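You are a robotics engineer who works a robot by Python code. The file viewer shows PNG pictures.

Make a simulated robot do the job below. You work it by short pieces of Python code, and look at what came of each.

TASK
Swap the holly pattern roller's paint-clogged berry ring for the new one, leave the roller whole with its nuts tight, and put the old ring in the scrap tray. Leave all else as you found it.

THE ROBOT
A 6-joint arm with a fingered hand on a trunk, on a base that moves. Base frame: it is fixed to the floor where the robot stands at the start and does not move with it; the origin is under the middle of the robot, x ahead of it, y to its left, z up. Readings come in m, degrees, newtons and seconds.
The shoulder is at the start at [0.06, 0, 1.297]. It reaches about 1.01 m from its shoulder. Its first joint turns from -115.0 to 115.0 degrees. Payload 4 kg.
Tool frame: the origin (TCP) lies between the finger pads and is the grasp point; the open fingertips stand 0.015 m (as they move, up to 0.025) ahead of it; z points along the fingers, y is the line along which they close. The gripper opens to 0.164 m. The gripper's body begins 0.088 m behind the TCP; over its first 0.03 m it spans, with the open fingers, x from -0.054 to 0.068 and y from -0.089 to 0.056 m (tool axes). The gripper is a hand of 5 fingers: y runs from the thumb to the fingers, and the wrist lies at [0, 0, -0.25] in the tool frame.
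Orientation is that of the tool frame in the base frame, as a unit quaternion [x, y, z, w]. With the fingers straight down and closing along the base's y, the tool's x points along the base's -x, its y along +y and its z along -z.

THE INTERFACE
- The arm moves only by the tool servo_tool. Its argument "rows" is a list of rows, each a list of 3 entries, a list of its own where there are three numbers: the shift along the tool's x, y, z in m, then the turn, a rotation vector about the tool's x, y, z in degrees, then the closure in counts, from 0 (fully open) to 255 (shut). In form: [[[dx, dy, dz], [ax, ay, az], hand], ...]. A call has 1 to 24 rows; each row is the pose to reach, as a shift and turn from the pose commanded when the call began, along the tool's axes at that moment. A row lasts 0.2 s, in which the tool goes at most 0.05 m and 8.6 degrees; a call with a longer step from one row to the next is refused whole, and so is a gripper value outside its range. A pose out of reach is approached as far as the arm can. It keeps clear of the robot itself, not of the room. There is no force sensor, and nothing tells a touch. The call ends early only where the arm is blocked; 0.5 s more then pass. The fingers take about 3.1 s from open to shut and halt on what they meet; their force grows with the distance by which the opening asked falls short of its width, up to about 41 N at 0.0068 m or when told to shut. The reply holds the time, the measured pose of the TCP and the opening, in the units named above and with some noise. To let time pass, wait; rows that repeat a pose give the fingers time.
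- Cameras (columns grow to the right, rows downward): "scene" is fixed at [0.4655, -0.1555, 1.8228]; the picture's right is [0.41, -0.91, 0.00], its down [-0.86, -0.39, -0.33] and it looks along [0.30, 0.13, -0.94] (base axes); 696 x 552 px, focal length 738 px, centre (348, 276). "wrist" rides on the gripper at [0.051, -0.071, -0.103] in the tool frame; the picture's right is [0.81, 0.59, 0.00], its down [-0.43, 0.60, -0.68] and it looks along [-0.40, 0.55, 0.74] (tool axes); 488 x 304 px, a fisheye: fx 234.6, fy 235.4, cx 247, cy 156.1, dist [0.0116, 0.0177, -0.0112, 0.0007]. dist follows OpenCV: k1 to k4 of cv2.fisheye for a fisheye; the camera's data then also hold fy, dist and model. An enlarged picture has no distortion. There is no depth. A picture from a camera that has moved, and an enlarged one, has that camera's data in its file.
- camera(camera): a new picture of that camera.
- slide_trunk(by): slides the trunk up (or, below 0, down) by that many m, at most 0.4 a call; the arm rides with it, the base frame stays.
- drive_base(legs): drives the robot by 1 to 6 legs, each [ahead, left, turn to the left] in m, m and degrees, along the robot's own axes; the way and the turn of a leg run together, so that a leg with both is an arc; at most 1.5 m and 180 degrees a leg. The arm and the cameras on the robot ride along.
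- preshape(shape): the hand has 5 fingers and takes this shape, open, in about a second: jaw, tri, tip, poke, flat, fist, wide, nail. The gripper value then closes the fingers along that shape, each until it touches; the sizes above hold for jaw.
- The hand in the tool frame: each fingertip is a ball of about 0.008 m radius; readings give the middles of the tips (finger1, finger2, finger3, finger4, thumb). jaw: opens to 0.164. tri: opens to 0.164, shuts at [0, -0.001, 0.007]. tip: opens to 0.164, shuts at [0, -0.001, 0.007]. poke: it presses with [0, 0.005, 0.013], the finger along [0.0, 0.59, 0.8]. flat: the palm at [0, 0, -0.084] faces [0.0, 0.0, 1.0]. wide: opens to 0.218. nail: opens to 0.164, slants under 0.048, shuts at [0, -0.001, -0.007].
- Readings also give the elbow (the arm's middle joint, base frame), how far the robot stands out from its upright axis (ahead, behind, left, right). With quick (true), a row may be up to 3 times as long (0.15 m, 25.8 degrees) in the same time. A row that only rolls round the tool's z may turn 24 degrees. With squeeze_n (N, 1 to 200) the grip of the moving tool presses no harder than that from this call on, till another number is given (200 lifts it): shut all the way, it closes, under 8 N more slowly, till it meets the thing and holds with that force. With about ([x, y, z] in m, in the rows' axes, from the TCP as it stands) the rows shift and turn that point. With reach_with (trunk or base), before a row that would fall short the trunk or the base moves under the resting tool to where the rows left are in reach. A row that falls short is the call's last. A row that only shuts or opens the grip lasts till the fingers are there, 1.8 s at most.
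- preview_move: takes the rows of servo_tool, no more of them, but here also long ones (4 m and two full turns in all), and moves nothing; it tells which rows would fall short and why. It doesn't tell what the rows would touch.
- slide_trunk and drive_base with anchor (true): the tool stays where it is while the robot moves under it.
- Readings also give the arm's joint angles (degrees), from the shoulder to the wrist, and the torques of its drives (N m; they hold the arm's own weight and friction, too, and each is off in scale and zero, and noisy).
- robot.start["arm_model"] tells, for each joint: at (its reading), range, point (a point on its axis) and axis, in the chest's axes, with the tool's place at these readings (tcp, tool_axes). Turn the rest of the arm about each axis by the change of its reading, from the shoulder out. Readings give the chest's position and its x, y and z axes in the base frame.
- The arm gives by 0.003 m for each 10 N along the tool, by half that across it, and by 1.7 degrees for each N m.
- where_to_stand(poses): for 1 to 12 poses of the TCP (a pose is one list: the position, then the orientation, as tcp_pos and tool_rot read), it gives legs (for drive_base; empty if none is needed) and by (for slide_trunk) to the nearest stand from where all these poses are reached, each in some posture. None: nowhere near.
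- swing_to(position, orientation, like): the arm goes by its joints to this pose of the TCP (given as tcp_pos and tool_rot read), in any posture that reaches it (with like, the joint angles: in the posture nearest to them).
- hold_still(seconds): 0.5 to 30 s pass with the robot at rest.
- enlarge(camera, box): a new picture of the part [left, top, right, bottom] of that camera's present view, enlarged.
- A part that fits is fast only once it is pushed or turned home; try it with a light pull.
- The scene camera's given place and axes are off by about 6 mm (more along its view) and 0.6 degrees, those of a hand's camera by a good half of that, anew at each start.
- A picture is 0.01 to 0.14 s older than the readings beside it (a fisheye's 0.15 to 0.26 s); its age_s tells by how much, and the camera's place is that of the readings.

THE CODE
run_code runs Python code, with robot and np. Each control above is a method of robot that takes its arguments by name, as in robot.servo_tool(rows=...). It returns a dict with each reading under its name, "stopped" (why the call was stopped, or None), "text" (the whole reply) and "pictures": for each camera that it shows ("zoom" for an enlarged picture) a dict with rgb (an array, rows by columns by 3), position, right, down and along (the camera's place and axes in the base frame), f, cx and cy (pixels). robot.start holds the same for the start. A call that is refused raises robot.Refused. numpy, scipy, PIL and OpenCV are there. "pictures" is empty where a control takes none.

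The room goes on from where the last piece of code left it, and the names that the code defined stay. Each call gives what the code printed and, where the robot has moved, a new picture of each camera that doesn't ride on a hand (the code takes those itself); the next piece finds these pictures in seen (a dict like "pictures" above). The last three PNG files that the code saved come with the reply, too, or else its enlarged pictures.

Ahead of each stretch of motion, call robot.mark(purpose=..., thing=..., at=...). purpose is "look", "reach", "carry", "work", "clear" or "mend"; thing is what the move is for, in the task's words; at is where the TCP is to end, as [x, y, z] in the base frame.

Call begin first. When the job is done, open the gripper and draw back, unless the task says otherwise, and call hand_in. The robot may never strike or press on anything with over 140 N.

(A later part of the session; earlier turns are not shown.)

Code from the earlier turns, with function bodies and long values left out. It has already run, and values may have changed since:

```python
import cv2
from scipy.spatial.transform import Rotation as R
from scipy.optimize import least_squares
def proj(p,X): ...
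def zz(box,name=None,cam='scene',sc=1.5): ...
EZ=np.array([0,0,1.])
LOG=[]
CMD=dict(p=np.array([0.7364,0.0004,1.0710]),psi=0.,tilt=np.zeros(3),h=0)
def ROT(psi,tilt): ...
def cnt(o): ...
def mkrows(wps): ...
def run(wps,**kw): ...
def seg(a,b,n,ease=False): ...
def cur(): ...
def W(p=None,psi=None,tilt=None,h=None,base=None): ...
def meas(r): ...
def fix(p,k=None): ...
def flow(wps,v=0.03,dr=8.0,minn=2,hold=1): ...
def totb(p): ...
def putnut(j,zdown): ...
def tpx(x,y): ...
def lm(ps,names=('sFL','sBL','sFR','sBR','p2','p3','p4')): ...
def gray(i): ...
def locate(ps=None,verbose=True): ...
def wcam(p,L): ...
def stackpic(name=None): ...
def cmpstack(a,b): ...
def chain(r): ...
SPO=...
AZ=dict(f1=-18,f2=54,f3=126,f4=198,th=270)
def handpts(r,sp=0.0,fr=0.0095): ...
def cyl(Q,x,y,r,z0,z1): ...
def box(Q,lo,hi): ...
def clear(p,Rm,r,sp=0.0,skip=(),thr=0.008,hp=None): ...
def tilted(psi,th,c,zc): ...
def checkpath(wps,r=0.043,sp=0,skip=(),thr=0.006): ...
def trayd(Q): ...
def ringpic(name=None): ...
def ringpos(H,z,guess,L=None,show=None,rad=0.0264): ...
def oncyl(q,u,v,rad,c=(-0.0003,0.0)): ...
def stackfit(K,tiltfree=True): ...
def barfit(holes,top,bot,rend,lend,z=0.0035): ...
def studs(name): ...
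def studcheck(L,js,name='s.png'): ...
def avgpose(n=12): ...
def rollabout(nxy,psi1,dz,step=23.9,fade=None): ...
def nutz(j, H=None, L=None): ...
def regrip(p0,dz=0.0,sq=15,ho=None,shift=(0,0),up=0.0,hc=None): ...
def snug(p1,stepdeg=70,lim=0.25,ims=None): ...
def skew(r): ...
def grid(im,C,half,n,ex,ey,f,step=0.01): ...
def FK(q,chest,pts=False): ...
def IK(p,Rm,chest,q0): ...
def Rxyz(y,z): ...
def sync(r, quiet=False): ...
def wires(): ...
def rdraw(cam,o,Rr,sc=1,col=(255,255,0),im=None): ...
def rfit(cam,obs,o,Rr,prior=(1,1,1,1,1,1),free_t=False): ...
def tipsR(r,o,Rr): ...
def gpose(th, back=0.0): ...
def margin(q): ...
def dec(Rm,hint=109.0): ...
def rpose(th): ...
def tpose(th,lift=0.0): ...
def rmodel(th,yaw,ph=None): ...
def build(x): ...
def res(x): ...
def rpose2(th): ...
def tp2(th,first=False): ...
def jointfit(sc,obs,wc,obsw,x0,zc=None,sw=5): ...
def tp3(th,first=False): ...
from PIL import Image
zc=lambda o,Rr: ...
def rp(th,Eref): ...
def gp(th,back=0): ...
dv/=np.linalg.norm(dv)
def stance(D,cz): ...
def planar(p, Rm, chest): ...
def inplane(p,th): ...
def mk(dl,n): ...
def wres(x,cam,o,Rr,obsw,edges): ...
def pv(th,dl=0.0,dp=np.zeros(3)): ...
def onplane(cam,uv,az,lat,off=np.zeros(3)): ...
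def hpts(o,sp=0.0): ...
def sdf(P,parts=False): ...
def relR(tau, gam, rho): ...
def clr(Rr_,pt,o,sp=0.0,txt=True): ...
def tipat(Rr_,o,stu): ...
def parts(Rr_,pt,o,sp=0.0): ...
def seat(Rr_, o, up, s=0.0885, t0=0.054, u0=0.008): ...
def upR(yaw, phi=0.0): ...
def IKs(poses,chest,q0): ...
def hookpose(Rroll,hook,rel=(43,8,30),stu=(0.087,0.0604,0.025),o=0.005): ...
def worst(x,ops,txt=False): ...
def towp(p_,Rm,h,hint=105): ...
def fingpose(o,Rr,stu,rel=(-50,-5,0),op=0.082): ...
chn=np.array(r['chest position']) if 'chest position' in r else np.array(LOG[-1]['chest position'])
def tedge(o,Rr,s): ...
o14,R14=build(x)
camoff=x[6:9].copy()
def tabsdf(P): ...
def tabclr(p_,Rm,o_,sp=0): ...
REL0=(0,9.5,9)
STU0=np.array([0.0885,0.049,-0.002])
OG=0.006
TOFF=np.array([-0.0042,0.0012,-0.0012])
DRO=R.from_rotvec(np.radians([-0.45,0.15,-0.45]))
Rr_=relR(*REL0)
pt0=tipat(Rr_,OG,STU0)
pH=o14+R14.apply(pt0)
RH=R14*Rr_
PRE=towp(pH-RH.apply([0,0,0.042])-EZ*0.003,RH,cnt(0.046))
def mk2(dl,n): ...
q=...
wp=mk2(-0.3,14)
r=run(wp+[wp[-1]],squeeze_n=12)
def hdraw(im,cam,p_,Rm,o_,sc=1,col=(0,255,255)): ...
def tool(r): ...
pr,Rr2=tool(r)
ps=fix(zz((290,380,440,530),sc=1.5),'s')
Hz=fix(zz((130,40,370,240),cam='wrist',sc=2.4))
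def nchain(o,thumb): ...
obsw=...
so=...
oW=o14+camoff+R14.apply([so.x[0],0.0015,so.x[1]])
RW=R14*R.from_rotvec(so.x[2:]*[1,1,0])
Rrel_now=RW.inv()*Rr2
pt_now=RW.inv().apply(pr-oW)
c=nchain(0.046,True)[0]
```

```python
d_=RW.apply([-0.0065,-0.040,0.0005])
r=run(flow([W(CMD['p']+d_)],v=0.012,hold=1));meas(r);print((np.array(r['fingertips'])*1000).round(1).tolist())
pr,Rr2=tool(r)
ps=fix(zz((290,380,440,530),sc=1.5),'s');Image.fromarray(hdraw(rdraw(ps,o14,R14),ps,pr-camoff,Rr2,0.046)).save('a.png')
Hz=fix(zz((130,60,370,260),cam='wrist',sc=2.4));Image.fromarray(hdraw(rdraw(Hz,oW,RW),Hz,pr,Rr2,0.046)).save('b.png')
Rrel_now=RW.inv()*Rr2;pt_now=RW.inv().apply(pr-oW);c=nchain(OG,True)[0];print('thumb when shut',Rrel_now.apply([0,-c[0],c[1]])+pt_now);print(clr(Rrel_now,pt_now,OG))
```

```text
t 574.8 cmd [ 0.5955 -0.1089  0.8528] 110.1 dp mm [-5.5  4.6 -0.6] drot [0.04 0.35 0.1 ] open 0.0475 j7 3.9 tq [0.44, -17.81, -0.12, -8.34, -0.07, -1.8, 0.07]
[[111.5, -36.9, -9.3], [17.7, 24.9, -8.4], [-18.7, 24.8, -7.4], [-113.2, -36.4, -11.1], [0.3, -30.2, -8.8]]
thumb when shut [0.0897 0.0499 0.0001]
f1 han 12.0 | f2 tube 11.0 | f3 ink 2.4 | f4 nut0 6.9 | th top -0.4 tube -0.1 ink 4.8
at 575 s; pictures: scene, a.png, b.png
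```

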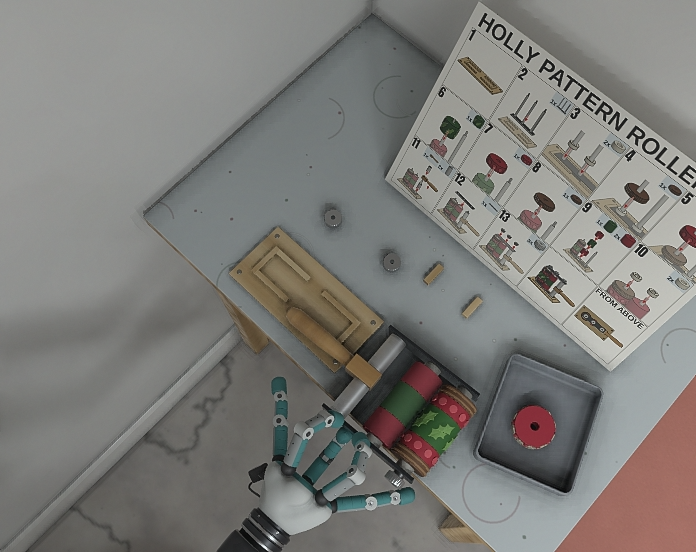

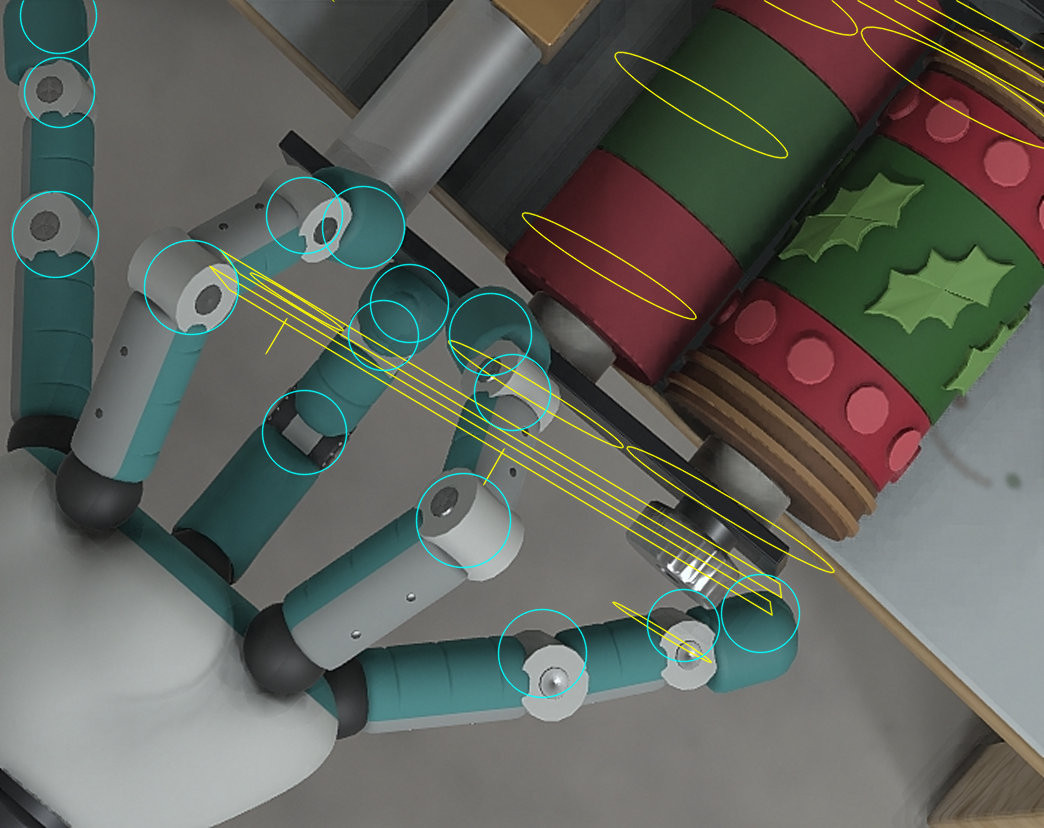

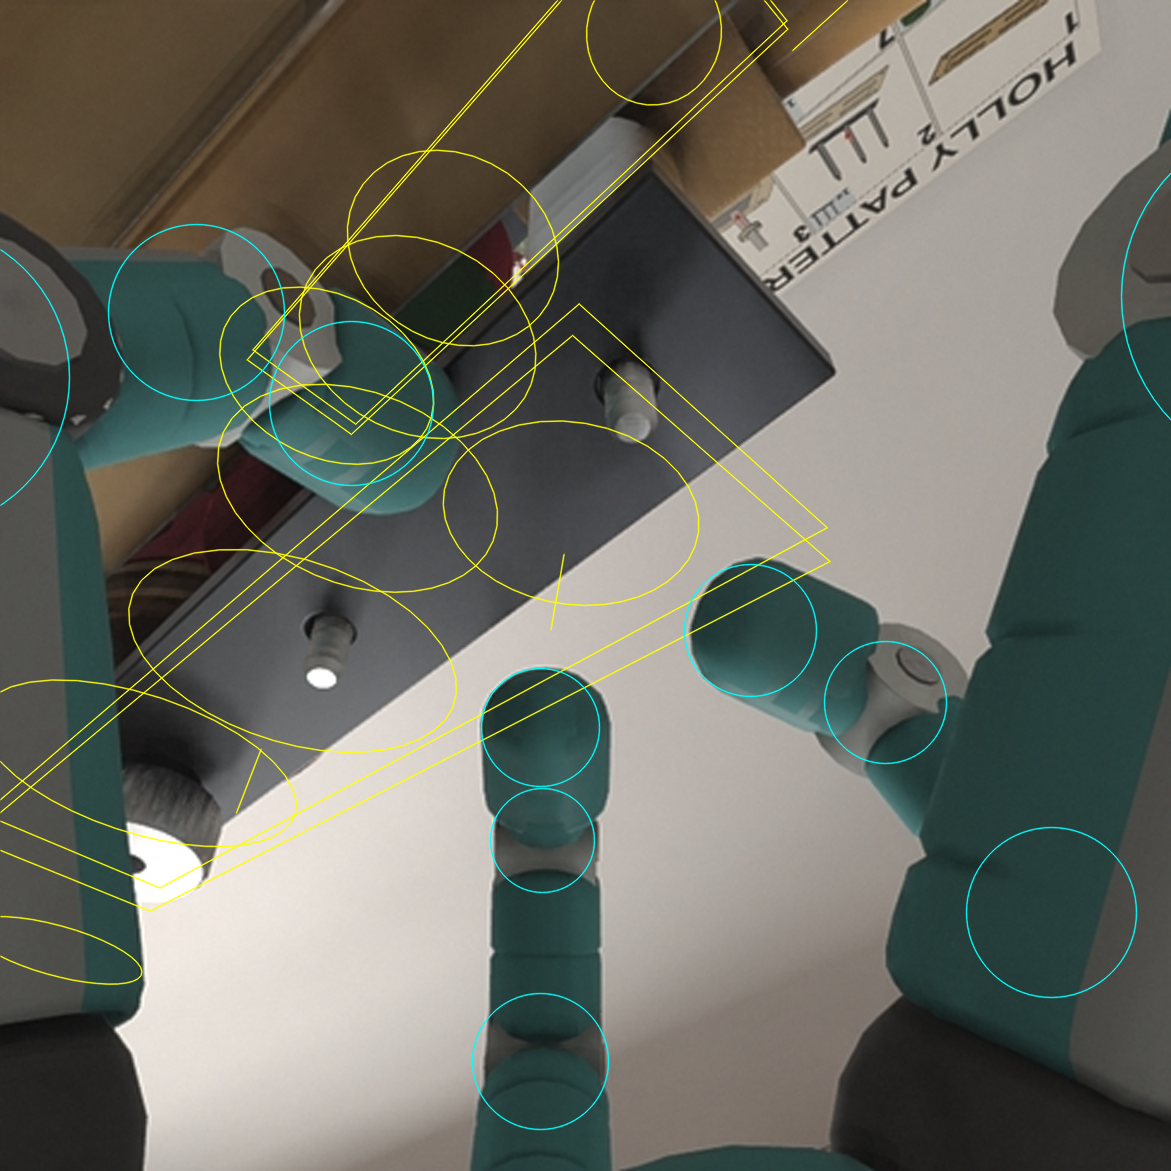

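```python
ps2=fix(zz((290,310,490,510),sc=1.5),'s');Image.fromarray(ps2['rgb']).save('a.png')
```

```text
at 575 s; pictures: a.png
```

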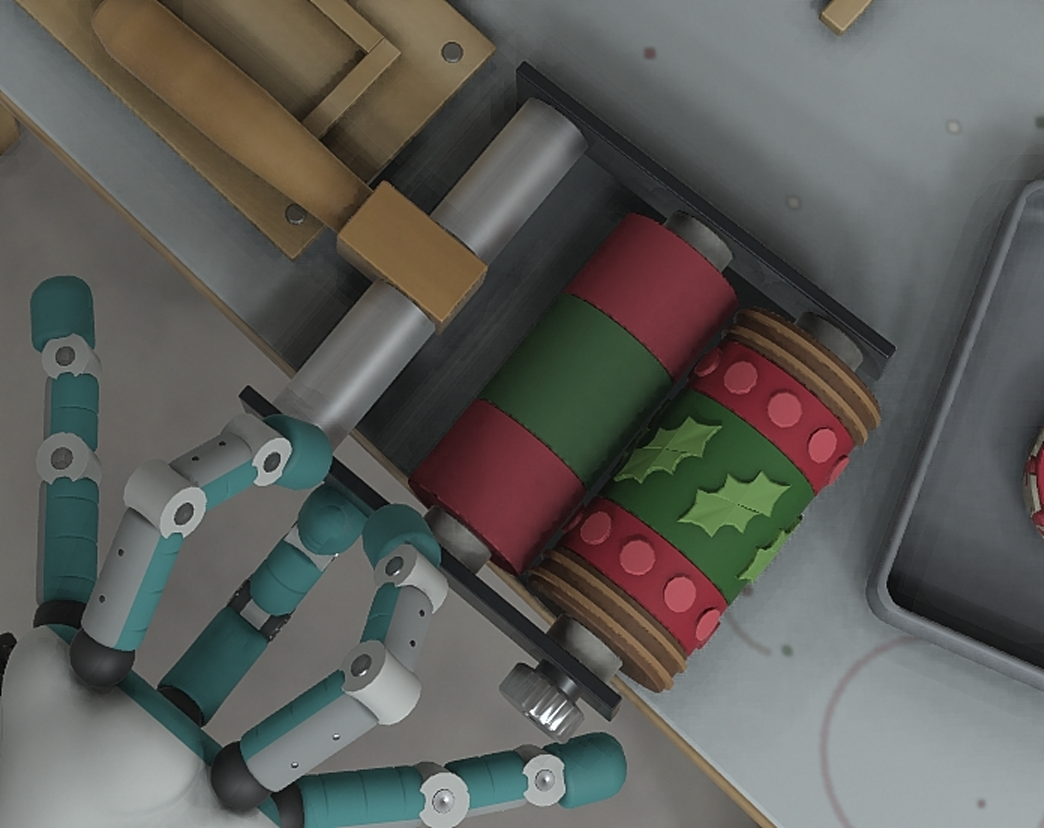

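```python
obs=[((0.1317,-0.0713,0.01685),(524,61)),((0.1317,-0.0668,0.01685),(517,70)),((-0.019,0.0668,0.01685),(621,697)),((-0.019,0.0713,0.01685),(612,708)),((-0.019,-0.0713,0.01685),(896,349)),((-0.019,-0.0668,0.01685),(889,358)),((0.1317,0.0668,0.01685),(248,385)),((0.1317,0.0713,0.01685),(238,396)),((0,0.0879,0),(529,713))]
obsw=[((0.1317,0.0713,0.01685),(836,372)),((0.1317,0.0713,-0.01685),(651,172)),((0.1127,0.0802,0),(633,426)),((0.0524,0.0802,0),(322,677)),((0,0.0879,0),(128,863))]
x0=np.array([-0.02,-0.31,0,np.radians(2),0.06,0.846,0,0.002,0.001])
x=jointfit(ps2,obs,Hz,obsw,x0,zc=lambda o,Rr:[(o[2]-0.8462)/0.0007,(Rr.apply([0,1,0])[2])/0.03],sw=4)
o15,R15=build(x);camoff=x[6:9].copy()
Image.fromarray(hdraw(rdraw(ps2,o15,R15),ps2,pr-camoff,Rr2,0.046)).save('a.png')
Image.fromarray(rdraw(Hz,o15+camoff,R15)).save('b.png')
print([(s,round(tedge(o15,R15,s),4)) for s in (-0.024,0,0.055,0.088,0.13,0.2)])
Rrel_now=R15.inv()*Rr2;pt_now=R15.inv().apply(pr-camoff-o15)
for f,(q,rad) in hpts(0.046).items(): print(f,(Rrel_now.apply(q[0])+pt_now)*1000)
print(clr(Rrel_now,pt_now,0.046),tabclr(pr-camoff,Rr2,0.046))
for q in [(0.1317,-0.0713,-0.01685),(-0.019,-0.0713,-0.01685),(0.258,0,0),(0.088,0.069,-0.01685)]: print(q,np.array(totb(o15+R15.apply(q))))
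```

```text
cost 2.7 [-0.018  -0.3124] th,yaw,ph [-0.22  3.3   4.46] z 0.8464 cam off [-0.   1.6  1.7]
[(-0.024, np.float64(0.0591)), (0, np.float64(0.0578)), (0.055, np.float64(0.0546)), (0.088, np.float64(0.0527)), (0.13, np.float64(0.0503)), (0.2, np.float64(0.0463))]
f1 [200.791   81.1866  -6.7031]
f2 [99.6172 77.0435 39.6869]
f3 [62.4887 76.5963 33.6527]
f4 [-18.8586  78.541  -42.4011]
th [ 90.9035  77.8592 -24.0178]
f1 top 48.6 | f2 top 14.0 | f3 top 8.1 | f4 nut0 13.2 | th top 0.2 tube 12.9 st2 19.9 {'f1': np.float64(25.9), 'f2': np.float64(55.2), 'f3': np.float64(51.3), 'f4': np.float64(10.0), 'th': np.float64(15.7)}
(0.1317, -0.0713, -0.01685) [ 0.0458 -0.1785  0.8196]
(-0.019, -0.0713, -0.01685) [ 0.0544 -0.3285  0.8313]
(0.258, 0, 0) [-0.0327 -0.0556  0.8263]
(0.088, 0.069, -0.01685) [-0.0918 -0.2301  0.8224]
at 575 s; pictures: a.png, b.png
```

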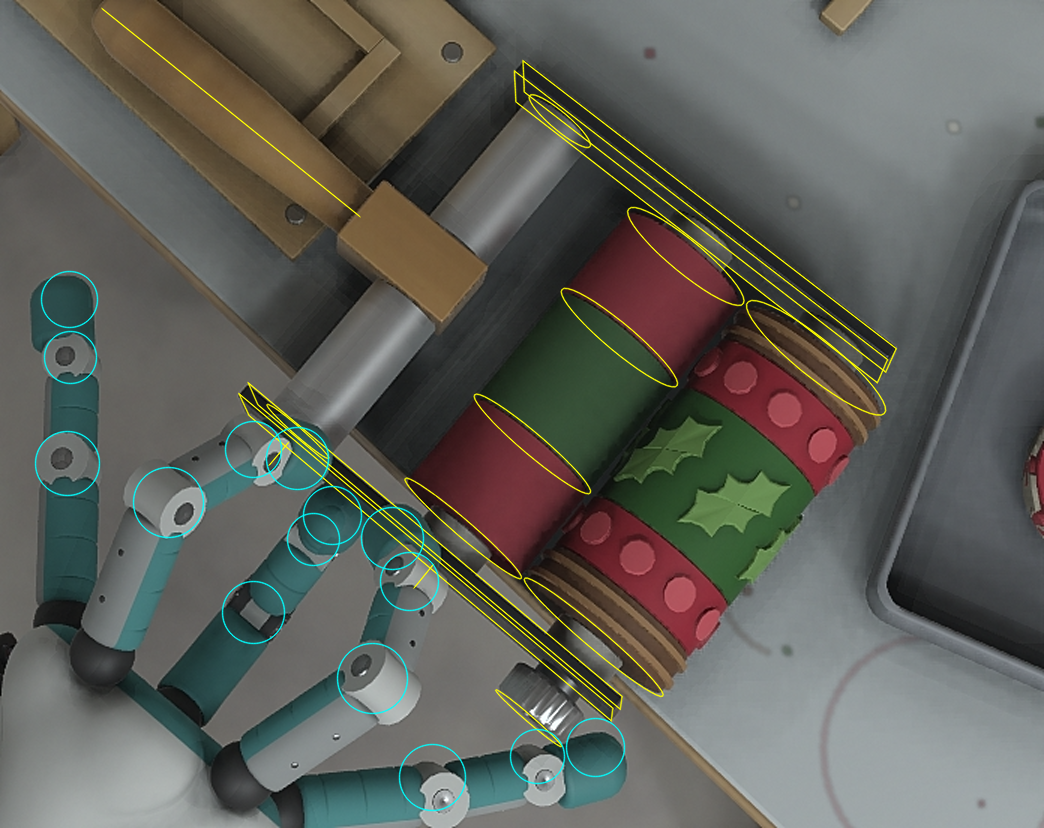

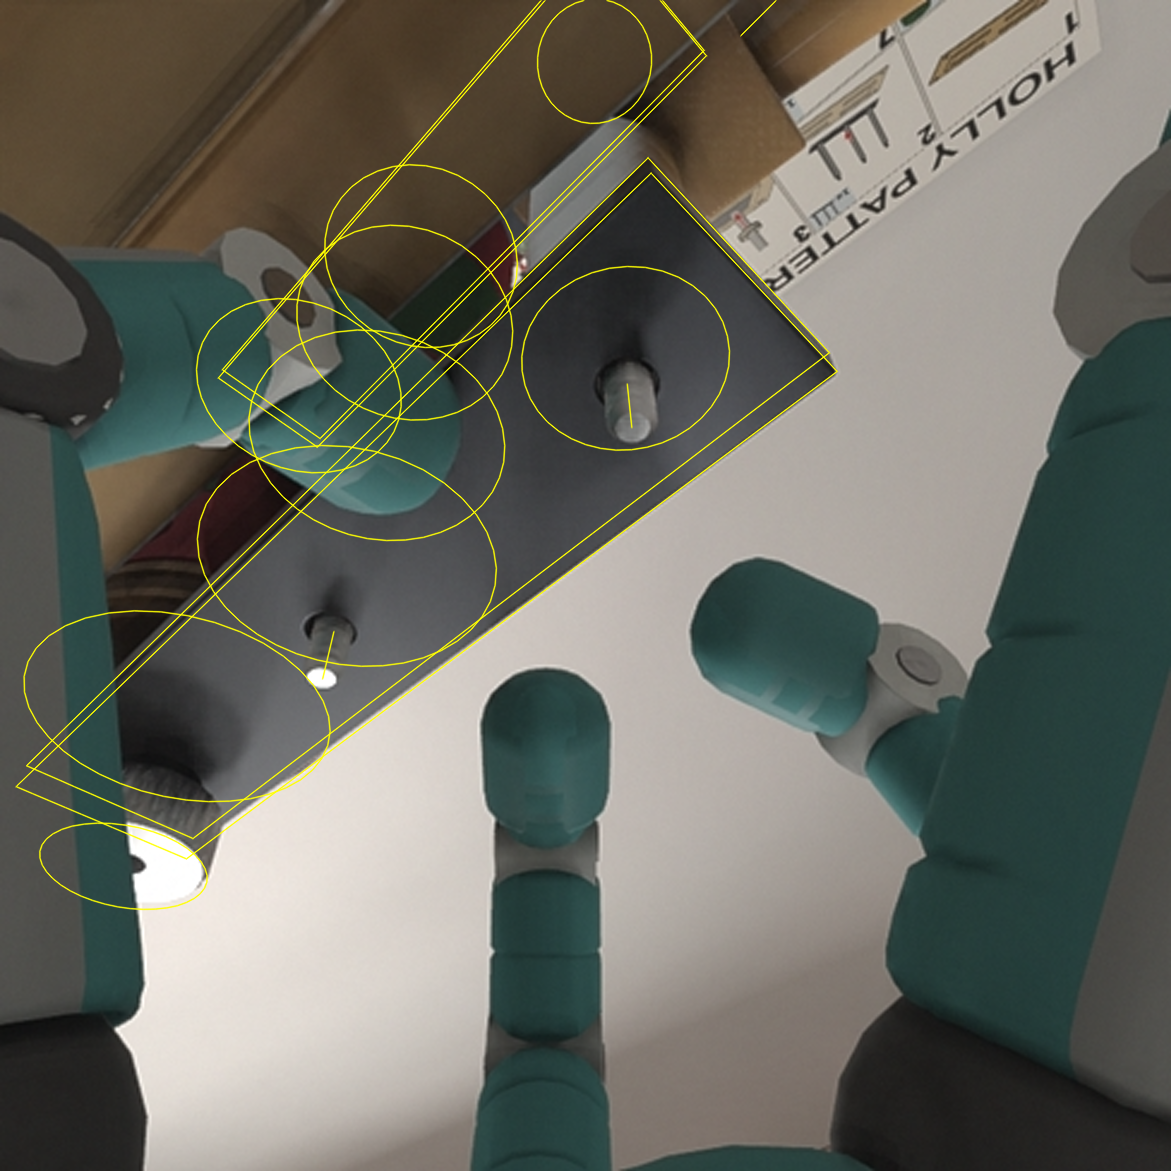

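```python
TOFF=(pr-camoff)-CMD['p'];DRO=ROT(CMD['psi'],CMD['tilt']).inv()*Rr2;print(TOFF,DRO.as_rotvec(degrees=True))
def thpose(o,Rr,rel,stu,op):
    Rr_=relR(*rel);return o+Rr.apply(tipat(Rr_,op,stu)),Rr*Rr_
def pathclr(wp,o,Rr,sub=3,first=None):
    a=first or cur()
    for w_ in wp:
        m=[]
        for k in range(1,sub+1):
            v=seg(a,w_,sub)[k-1];Rm=ROT(v[1],v[2])*DRO;p_=v[0]+TOFF;op=0.1642*(1-v[3]/255)
            P=parts(Rr.inv()*Rm,Rr.inv().apply(p_-o),op);P.update({(f,'table'):d/1000 for f,d in tabclr(p_,Rm,op).items()});m.append(P)
        P={k:min(x_[k] for x_ in m) for k in m[0]};ks=sorted(P,key=P.get)[:4];print(' ; '.join('%s-%s %.1f'%(*k,1000*P[k]) for k in ks));a=w_
h46=cnt(0.046);rel=(0,7,5)
wa=[towp(*thpose(o15,R15,rl,stu,0.046),h46) for rl,stu in (((0,8,2),(0.089,0.0795,-0.028)),(rel,(0.088,0.074,-0.0292)),(rel,(0.088,0.0635,-0.0288)),(rel,(0.088,0.0635,-0.0225)))]
pathclr(wa,o15,R15)
```

```text
[-0.0055  0.003  -0.0023] [0.0379 0.3535 0.0976]
th-top 1.5 ; f3-top 6.2 ; f2-top 10.3 ; f4-table 12.2
th-top 3.0 ; f3-top 3.7 ; f2-top 7.6 ; f1-table 10.4
f1-table -0.1 ; th-table 1.2 ; th-top 2.4 ; f3-ink 2.8
th-top -3.1 ; f1-table -0.1 ; th-table 1.2 ; f3-ink 4.2
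at 575 s; pictures: none, as the robot has not moved
```

```python
rel=(0,8.5,4)
wa=[towp(*thpose(o15,R15,rl,stu,0.046),h46) for rl,stu in (((0,8.5,2),(0.089,0.0795,-0.028)),(rel,(0.088,0.074,-0.0292)),(rel,(0.088,0.069,-0.0292)),(rel,(0.088,0.0638,-0.0288)),(rel,(0.088,0.0638,-0.0288)))]
pathclr(wa,o15,R15)
robot.mark(purpose='mend',thing='holly pattern roller',at=[float(v) for v in wa[-1][0]])
r=run(wa);meas(r)
pr,Rr2=tool(r)
ps=fix(zz((290,380,440,530),sc=1.5),'s');Image.fromarray(hdraw(rdraw(ps,o15,R15),ps,pr-camoff,Rr2,0.046)).save('a.png')
Hz=fix(zz((130,60,370,260),cam='wrist',sc=2.2));Image.fromarray(hdraw(rdraw(Hz,o15+camoff,R15),Hz,pr,Rr2,0.046)).save('b.png')
def where(o,Rr,op):
    Rn_=Rr.inv()*Rr2;pt=Rr.inv().apply(pr-camoff-o)
    print({f:((Rn_.apply(q[0])+pt)*1000).round(1).tolist() for f,(q,rad) in hpts(op).items()});print(clr(Rn_,pt,op))
where(o15,R15,0.046)
```

```text
th-top 1.5 ; f3-top 6.0 ; f2-top 10.4 ; f4-table 12.2
f3-top 2.9 ; th-top 3.0 ; f2-top 7.9 ; f3-w1 9.6
f3-top 2.4 ; th-top 2.7 ; f3-ink 6.3 ; th-table 6.7
th-table 1.5 ; f3-ink 2.0 ; f1-table 2.1 ; th-top 2.5
th-table 1.5 ; f3-ink 2.0 ; f1-table 2.1 ; th-top 2.7
t 576.6 cmd [ 0.6078 -0.1159  0.8483] 114.1 dp mm [-3.1  5.8 -0.7] drot [-0.02  0.71  0.01] open 0.0477 j7 -0.1 tq [-0.25, -18.48, -0.12, -6.43, -0.21, -1.54, 0.09]
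{'f1': [199.8, 56.7, -13.1], 'f2': [99.3, 60.2, 34.7], 'f3': [62.1, 62.5, 29.2], 'f4': [-19.9, 70.9, -45.6], 'th': [89.7, 61.8, -28.9]}
f1 top 34.1 | f2 top 9.6 | f3 ink 0.9 | f4 nut0 13.1 | th top 3.5 tube 14.4 ink 15.5
at 577 s; pictures: scene, a.png, b.png
```

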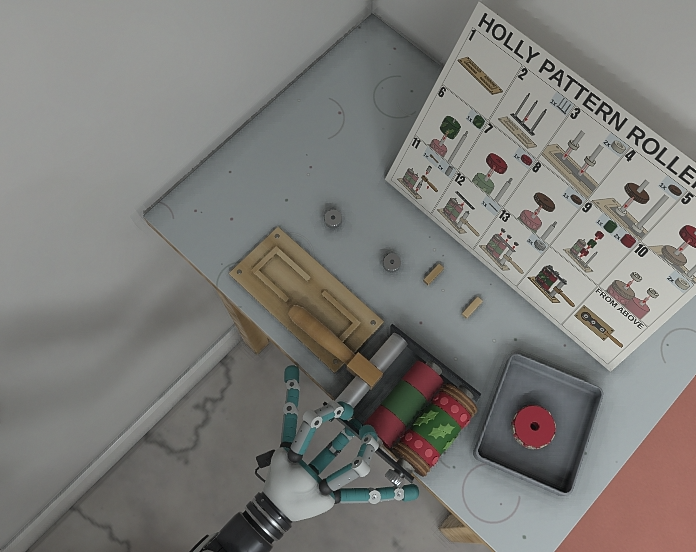

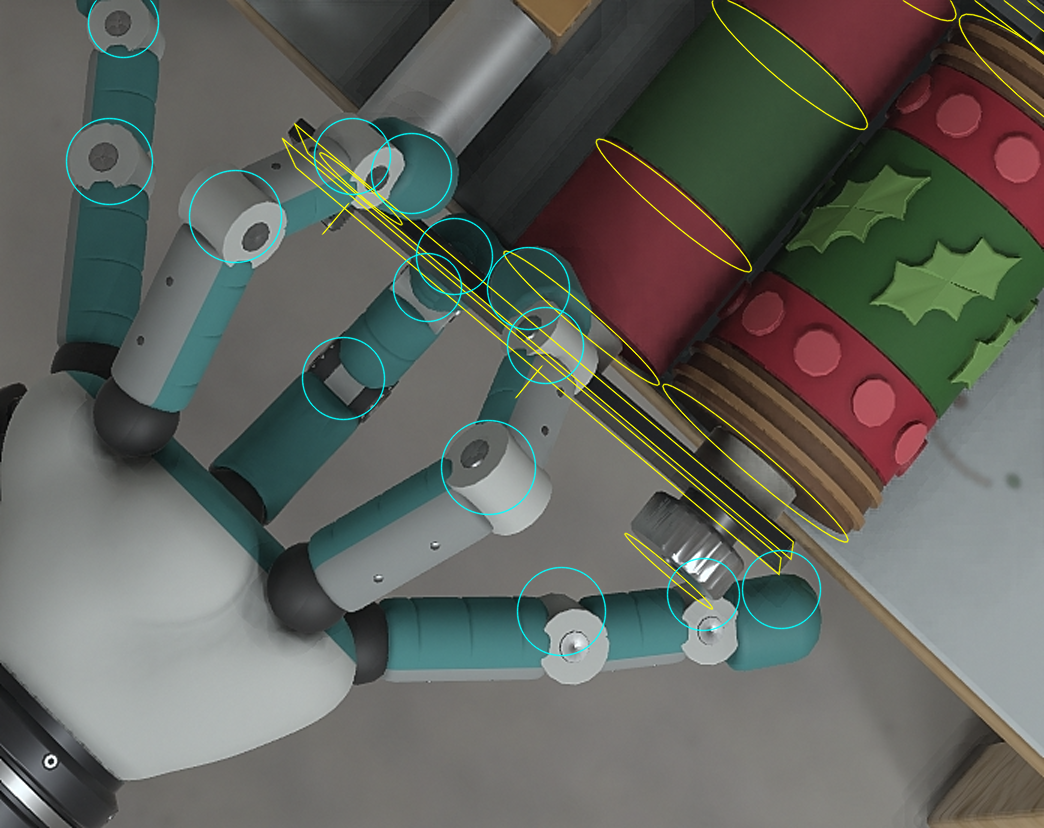

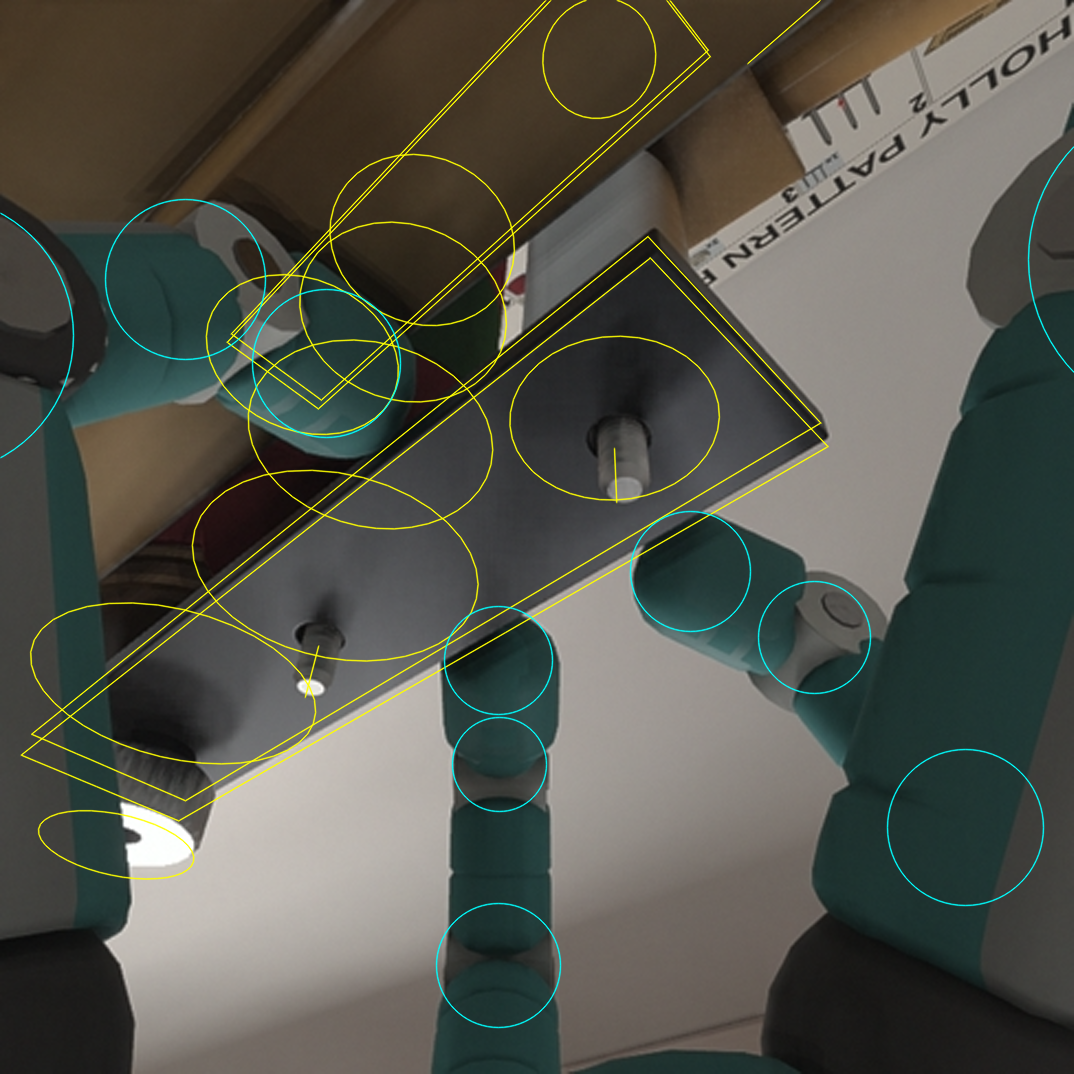

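```python
tv=R15.apply([0,1,0]);tv[2]=0;p0=CMD['p'].copy()
a=W(p0+[0,0,0.008]+tv*0.0005);b=W(a[0]+tv*0.023,base=a);c=W(b[0]+[0,0,-0.0065]-tv*0.001,base=a)
r=run(seg(cur(),a,2)+seg(a,b,6,ease=True)+seg(b,c,2)+[c]);meas(r)
pr,Rr2=tool(r)
ps=fix(zz((290,320,480,510),sc=1.5),'s');Image.fromarray(ps['rgb']).save('a.png')
Hz=fix(zz((130,60,370,260),cam='wrist',sc=2.2));Image.fromarray(Hz['rgb']).save('b.png')
```

```text
t 579.0 cmd [ 0.5862 -0.1098  0.8498] 114.1 dp mm [-3.3  3.4 -0.3] drot [-0.16  0.72 -0.08] open 0.0477 j7 0.2 tq [0.25, -16.07, -0.34, -5.78, -0.19, -1.44, 0.09]
at 579 s; pictures: scene, a.png, b.png
```

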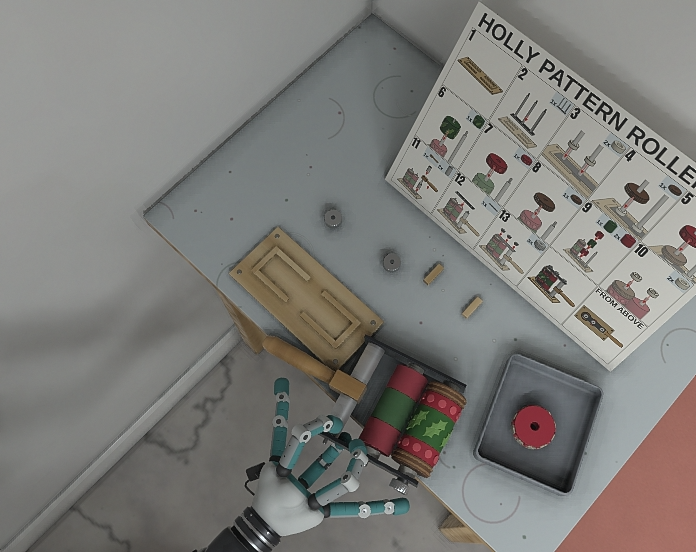

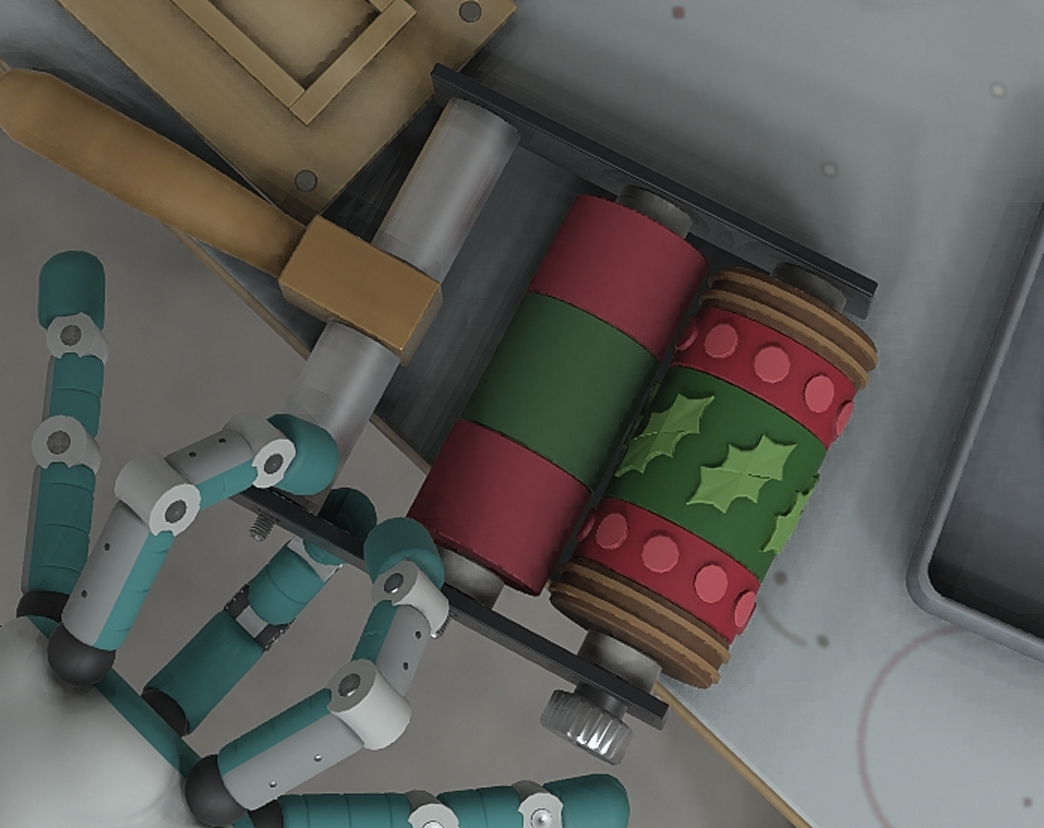

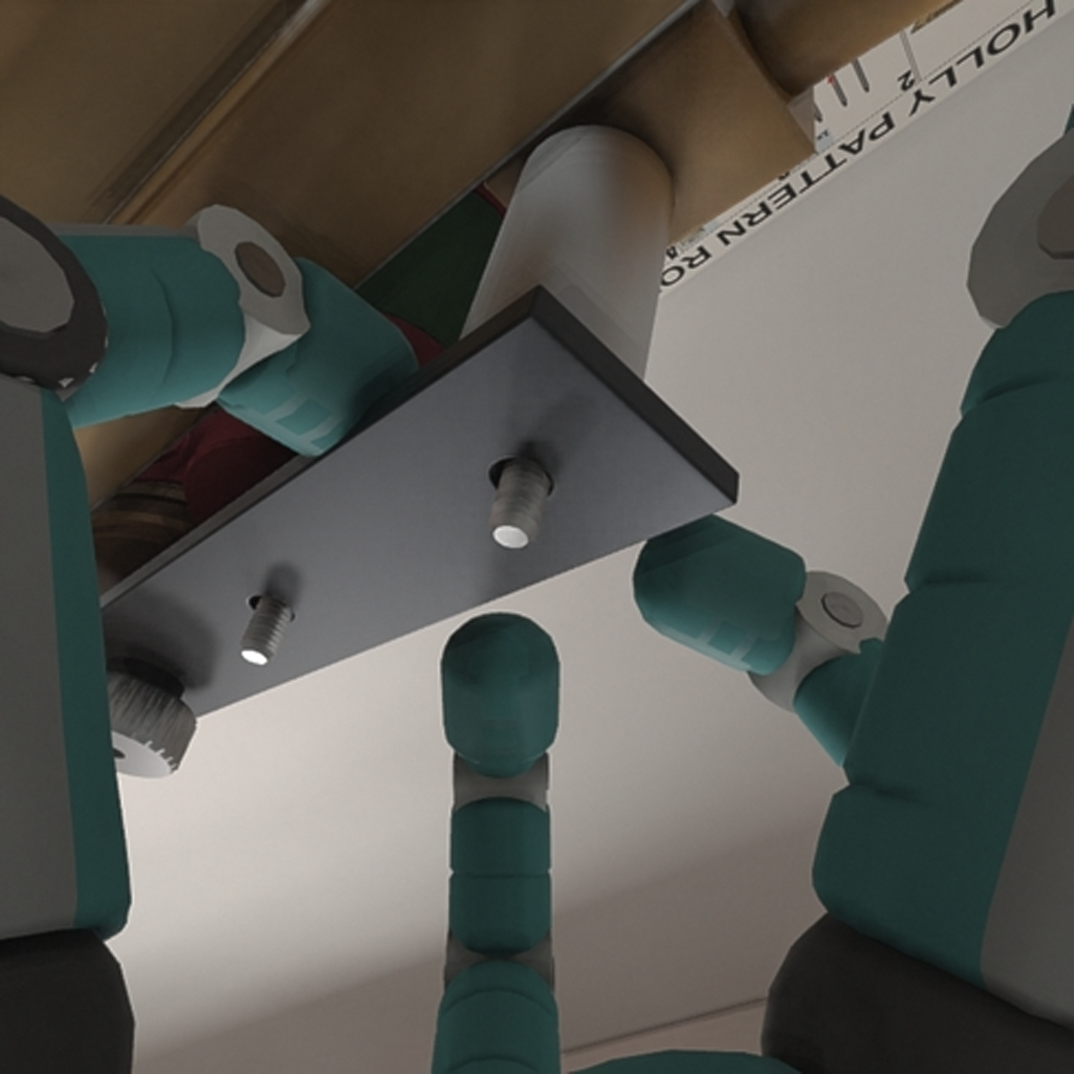

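```python
obs=[((0.1317,-0.0713,0.01685),(437,63)),((0.1317,-0.0668,0.01685),(431,73)),((-0.019,0.0668,0.01685),(669,706)),((-0.019,0.0713,0.01685),(663,718)),((-0.019,-0.0713,0.01685),(878,285)),((-0.019,-0.0668,0.01685),(872,296)),((0.1127,0.0802,0),(256,538)),((0,0.0879,0),(579,741))]
obsw=[((0.1317,0.0713,0.01685),(736,504)),((0.1317,0.0713,-0.01685),(531,311)),((0.1317,0.0668,-0.01685),(539,285)),((0.1127,0.0802,0),(511,536)),((0.0524,0.0802,0),(254,657)),((0,0.0879,0),(115,754))]
x0=np.array([-0.02,-0.31,0,np.radians(15),0.08,0.846,0,0.002,0.001])
x=jointfit(ps,obs,Hz,obsw,x0,zc=lambda o,Rr:[(o[2]-0.8462)/0.0007,(Rr.apply([0,1,0])[2])/0.03],sw=4)
o16,R16=build(x);camoff=x[6:9].copy()
Image.fromarray(hdraw(rdraw(ps,o16,R16),ps,pr-camoff,Rr2,0.046)).save('a.png')
print([(s,round(tedge(o16,R16,s),4)) for s in (-0.024,0,0.055,0.088,0.13,0.2)])
where(o16,R16,0.046);print(tabclr(pr-camoff,Rr2,0.046))
TOFF=(pr-camoff)-CMD['p'];DRO=ROT(CMD['psi'],CMD['tilt']).inv()*Rr2;print(TOFF)
def relof(Rn_):
    so=least_squares(lambda x:(relR(*x).inv()*Rn_).as_rotvec(),[0,5,10]);return so.x
print(relof(R16.inv()*Rr2))
for rel in ((0,9,12),(0,8,14),(0,10,10)):
  for stu in ((0.0885,0.049,-0.001),(0.088,0.047,0.000)):
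    Rr_=relR(*rel);pt=tipat(Rr_,OG,stu);print(rel,stu,clr(Rr_,pt,OG),tabclr(o16+R16.apply(pt),R16*Rr_,0.046))
```

```text
cost 3.9 [-0.0221 -0.3069] th,yaw,ph [-1.32 14.87  5.82] z 0.8461 cam off [0.5 0.7 0.6]
[(-0.024, np.float64(0.0626)), (0, np.float64(0.0563)), (0.055, np.float64(0.0419)), (0.088, np.float64(0.0333)), (0.13, np.float64(0.0223)), (0.2, np.float64(0.0039))]
{'f1': [203.5, 36.3, -4.4], 'f2': [104.6, 58.0, 42.0], 'f3': [68.8, 67.9, 36.0], 'f4': [-8.3, 94.8, -39.7], 'th': [97.0, 63.6, -21.6]}
f1 han 13.5 | f2 top 17.2 | f3 top 9.7 | f4 nut0 15.3 | th top -3.8 tube 4.2 st2 15.0
{'f1': np.float64(23.5), 'f2': np.float64(56.0), 'f3': np.float64(53.8), 'f4': np.float64(24.7), 'th': np.float64(22.0)}
[-0.0037  0.0027 -0.0009]
[-0.1652  9.4639 15.2557]
(0, 9, 12) (0.0885, 0.049, -0.001) f1 han 5.1 | f2 tube 10.5 | f3 ink 1.6 | f4 nut0 6.5 | th top 1.3 tube 1.4 ink 3.6 {'f1': np.float64(14.4), 'f2': np.float64(52.1), 'f3': np.float64(49.4), 'f4': np.float64(2.9), 'th': np.float64(6.6)}
(0, 9, 12) (0.088, 0.047, 0.0) f1 han 3.0 | f2 tube 11.6 | f3 ink 1.9 | f4 nut0 4.9 | th top 1.5 tube 1.6 ink 3.1 {'f1': np.float64(12.6), 'f2': np.float64(52.6), 'f3': np.float64(50.0), 'f4': np.float64(0.9), 'th': np.float64(4.6)}
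(0, 8, 14) (0.0885, 0.049, -0.001) f1 han 1.8 | f2 tube 10.2 | f3 ink 2.0 | f4 nut0 5.8 | th top 1.4 tube 1.4 ink 3.6 {'f1': np.float64(10.3), 'f2': np.float64(51.7), 'f3': np.float64(50.0), 'f4': np.float64(6.7), 'th': np.float64(6.5)}
(0, 8, 14) (0.088, 0.047, 0.0) f1 han -0.4 | f2 tube 11.3 | f3 ink 2.3 | f4 nut0 4.3 | th top 1.6 tube 1.7 ink 3.1 {'f1': np.float64(8.4), 'f2': np.float64(52.2), 'f3': np.float64(50.5), 'f4': np.float64(4.7), 'th': np.float64(4.5)}
(0, 10, 10) (0.0885, 0.049, -0.001) f1 han 8.7 | f2 tube 10.8 | f3 ink 1.1 | f4 nut0 7.1 | th top 1.2 tube 1.3 ink 3.6 {'f1': np.float64(18.6), 'f2': np.float64(52.5), 'f3': np.float64(48.9), 'f4': np.float64(-0.9), 'th': np.float64(6.7)}
(0, 10, 10) (0.088, 0.047, 0.0) f1 han 6.7 | f2 tube 11.9 | f3 ink 1.4 | f4 nut0 5.7 | th top 1.4 tube 1.6 ink 3.1 {'f1': np.float64(16.8), 'f2': np.float64(53.0), 'f3': np.float64(49.5), 'f4': np.float64(-2.9), 'th': np.float64(4.7)}
at 579 s; pictures: a.png
```

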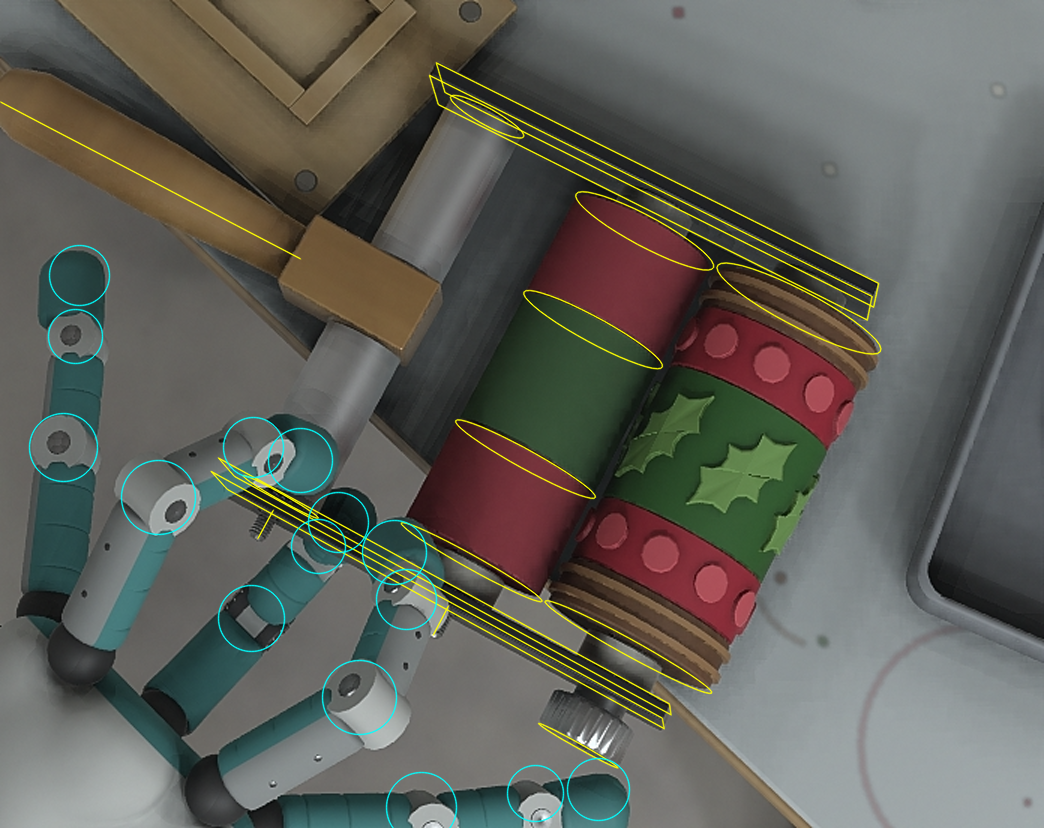

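```python
rel=(0,9,12);Rr_=relR(*rel);pt=tipat(Rr_,OG,(0.088,0.0505,-0.0012));fin=towp(o16+R16.apply(pt),R16*Rr_,h46)
tv=R16.apply([0,1,0]);m1=W(CMD['p']-tv*0.002+[0,0,-0.002]);m2=seg(m1,fin,2)[0];m2=W(m2[0]+[0,0,-0.001],base=m2)
wa=[m1,m2,fin,fin];pathclr(wa,o16,R16)
r=run(wa);meas(r)
pr,Rr2=tool(r)
ps=fix(zz((300,390,410,500),sc=1.5),'s');Image.fromarray(hdraw(rdraw(ps,o16,R16),ps,pr-camoff,Rr2,0.046)).save('a.png')
Hz=fix(zz((130,60,370,260),cam='wrist',sc=2.2));Image.fromarray(hdraw(rdraw(Hz,o16+camoff,R16),Hz,pr,Rr2,0.046)).save('b.png')
where(o16,R16,OG)
```

```text
th-top -3.0 ; th-tube 4.6 ; f3-top 7.6 ; f3-ink 8.6
th-top 0.0 ; f3-ink 5.2 ; th-tube 6.1 ; f3-top 8.0
th-top 4.2 ; f4-table 4.2 ; f3-ink 5.2 ; f1-han 6.7
f4-table 4.2 ; f3-ink 5.9 ; f1-han 6.7 ; f4-nut0 6.9
t 579.9 cmd [ 0.5988 -0.1158  0.8514] 110.4 dp mm [-3.7  2.5  0.7] drot [-0.29  0.56 -0.29] open 0.0477 j7 1.9 tq [-0.13, -17.75, -0.03, -6.06, -0.23, -1.31, 0.09]
{'f1': [198.0, 29.3, -4.0], 'f2': [89.8, 48.9, 25.7], 'f3': [76.2, 51.9, 23.6], 'f4': [-17.0, 76.2, -37.2], 'th': [87.0, 50.8, -0.3]}
f1 han 6.6 | f2 top 10.5 | f3 ink 1.0 | f4 nut0 5.8 | th top -0.2 ink 2.1 tube 2.7
at 580 s; pictures: scene, a.png, b.png
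```

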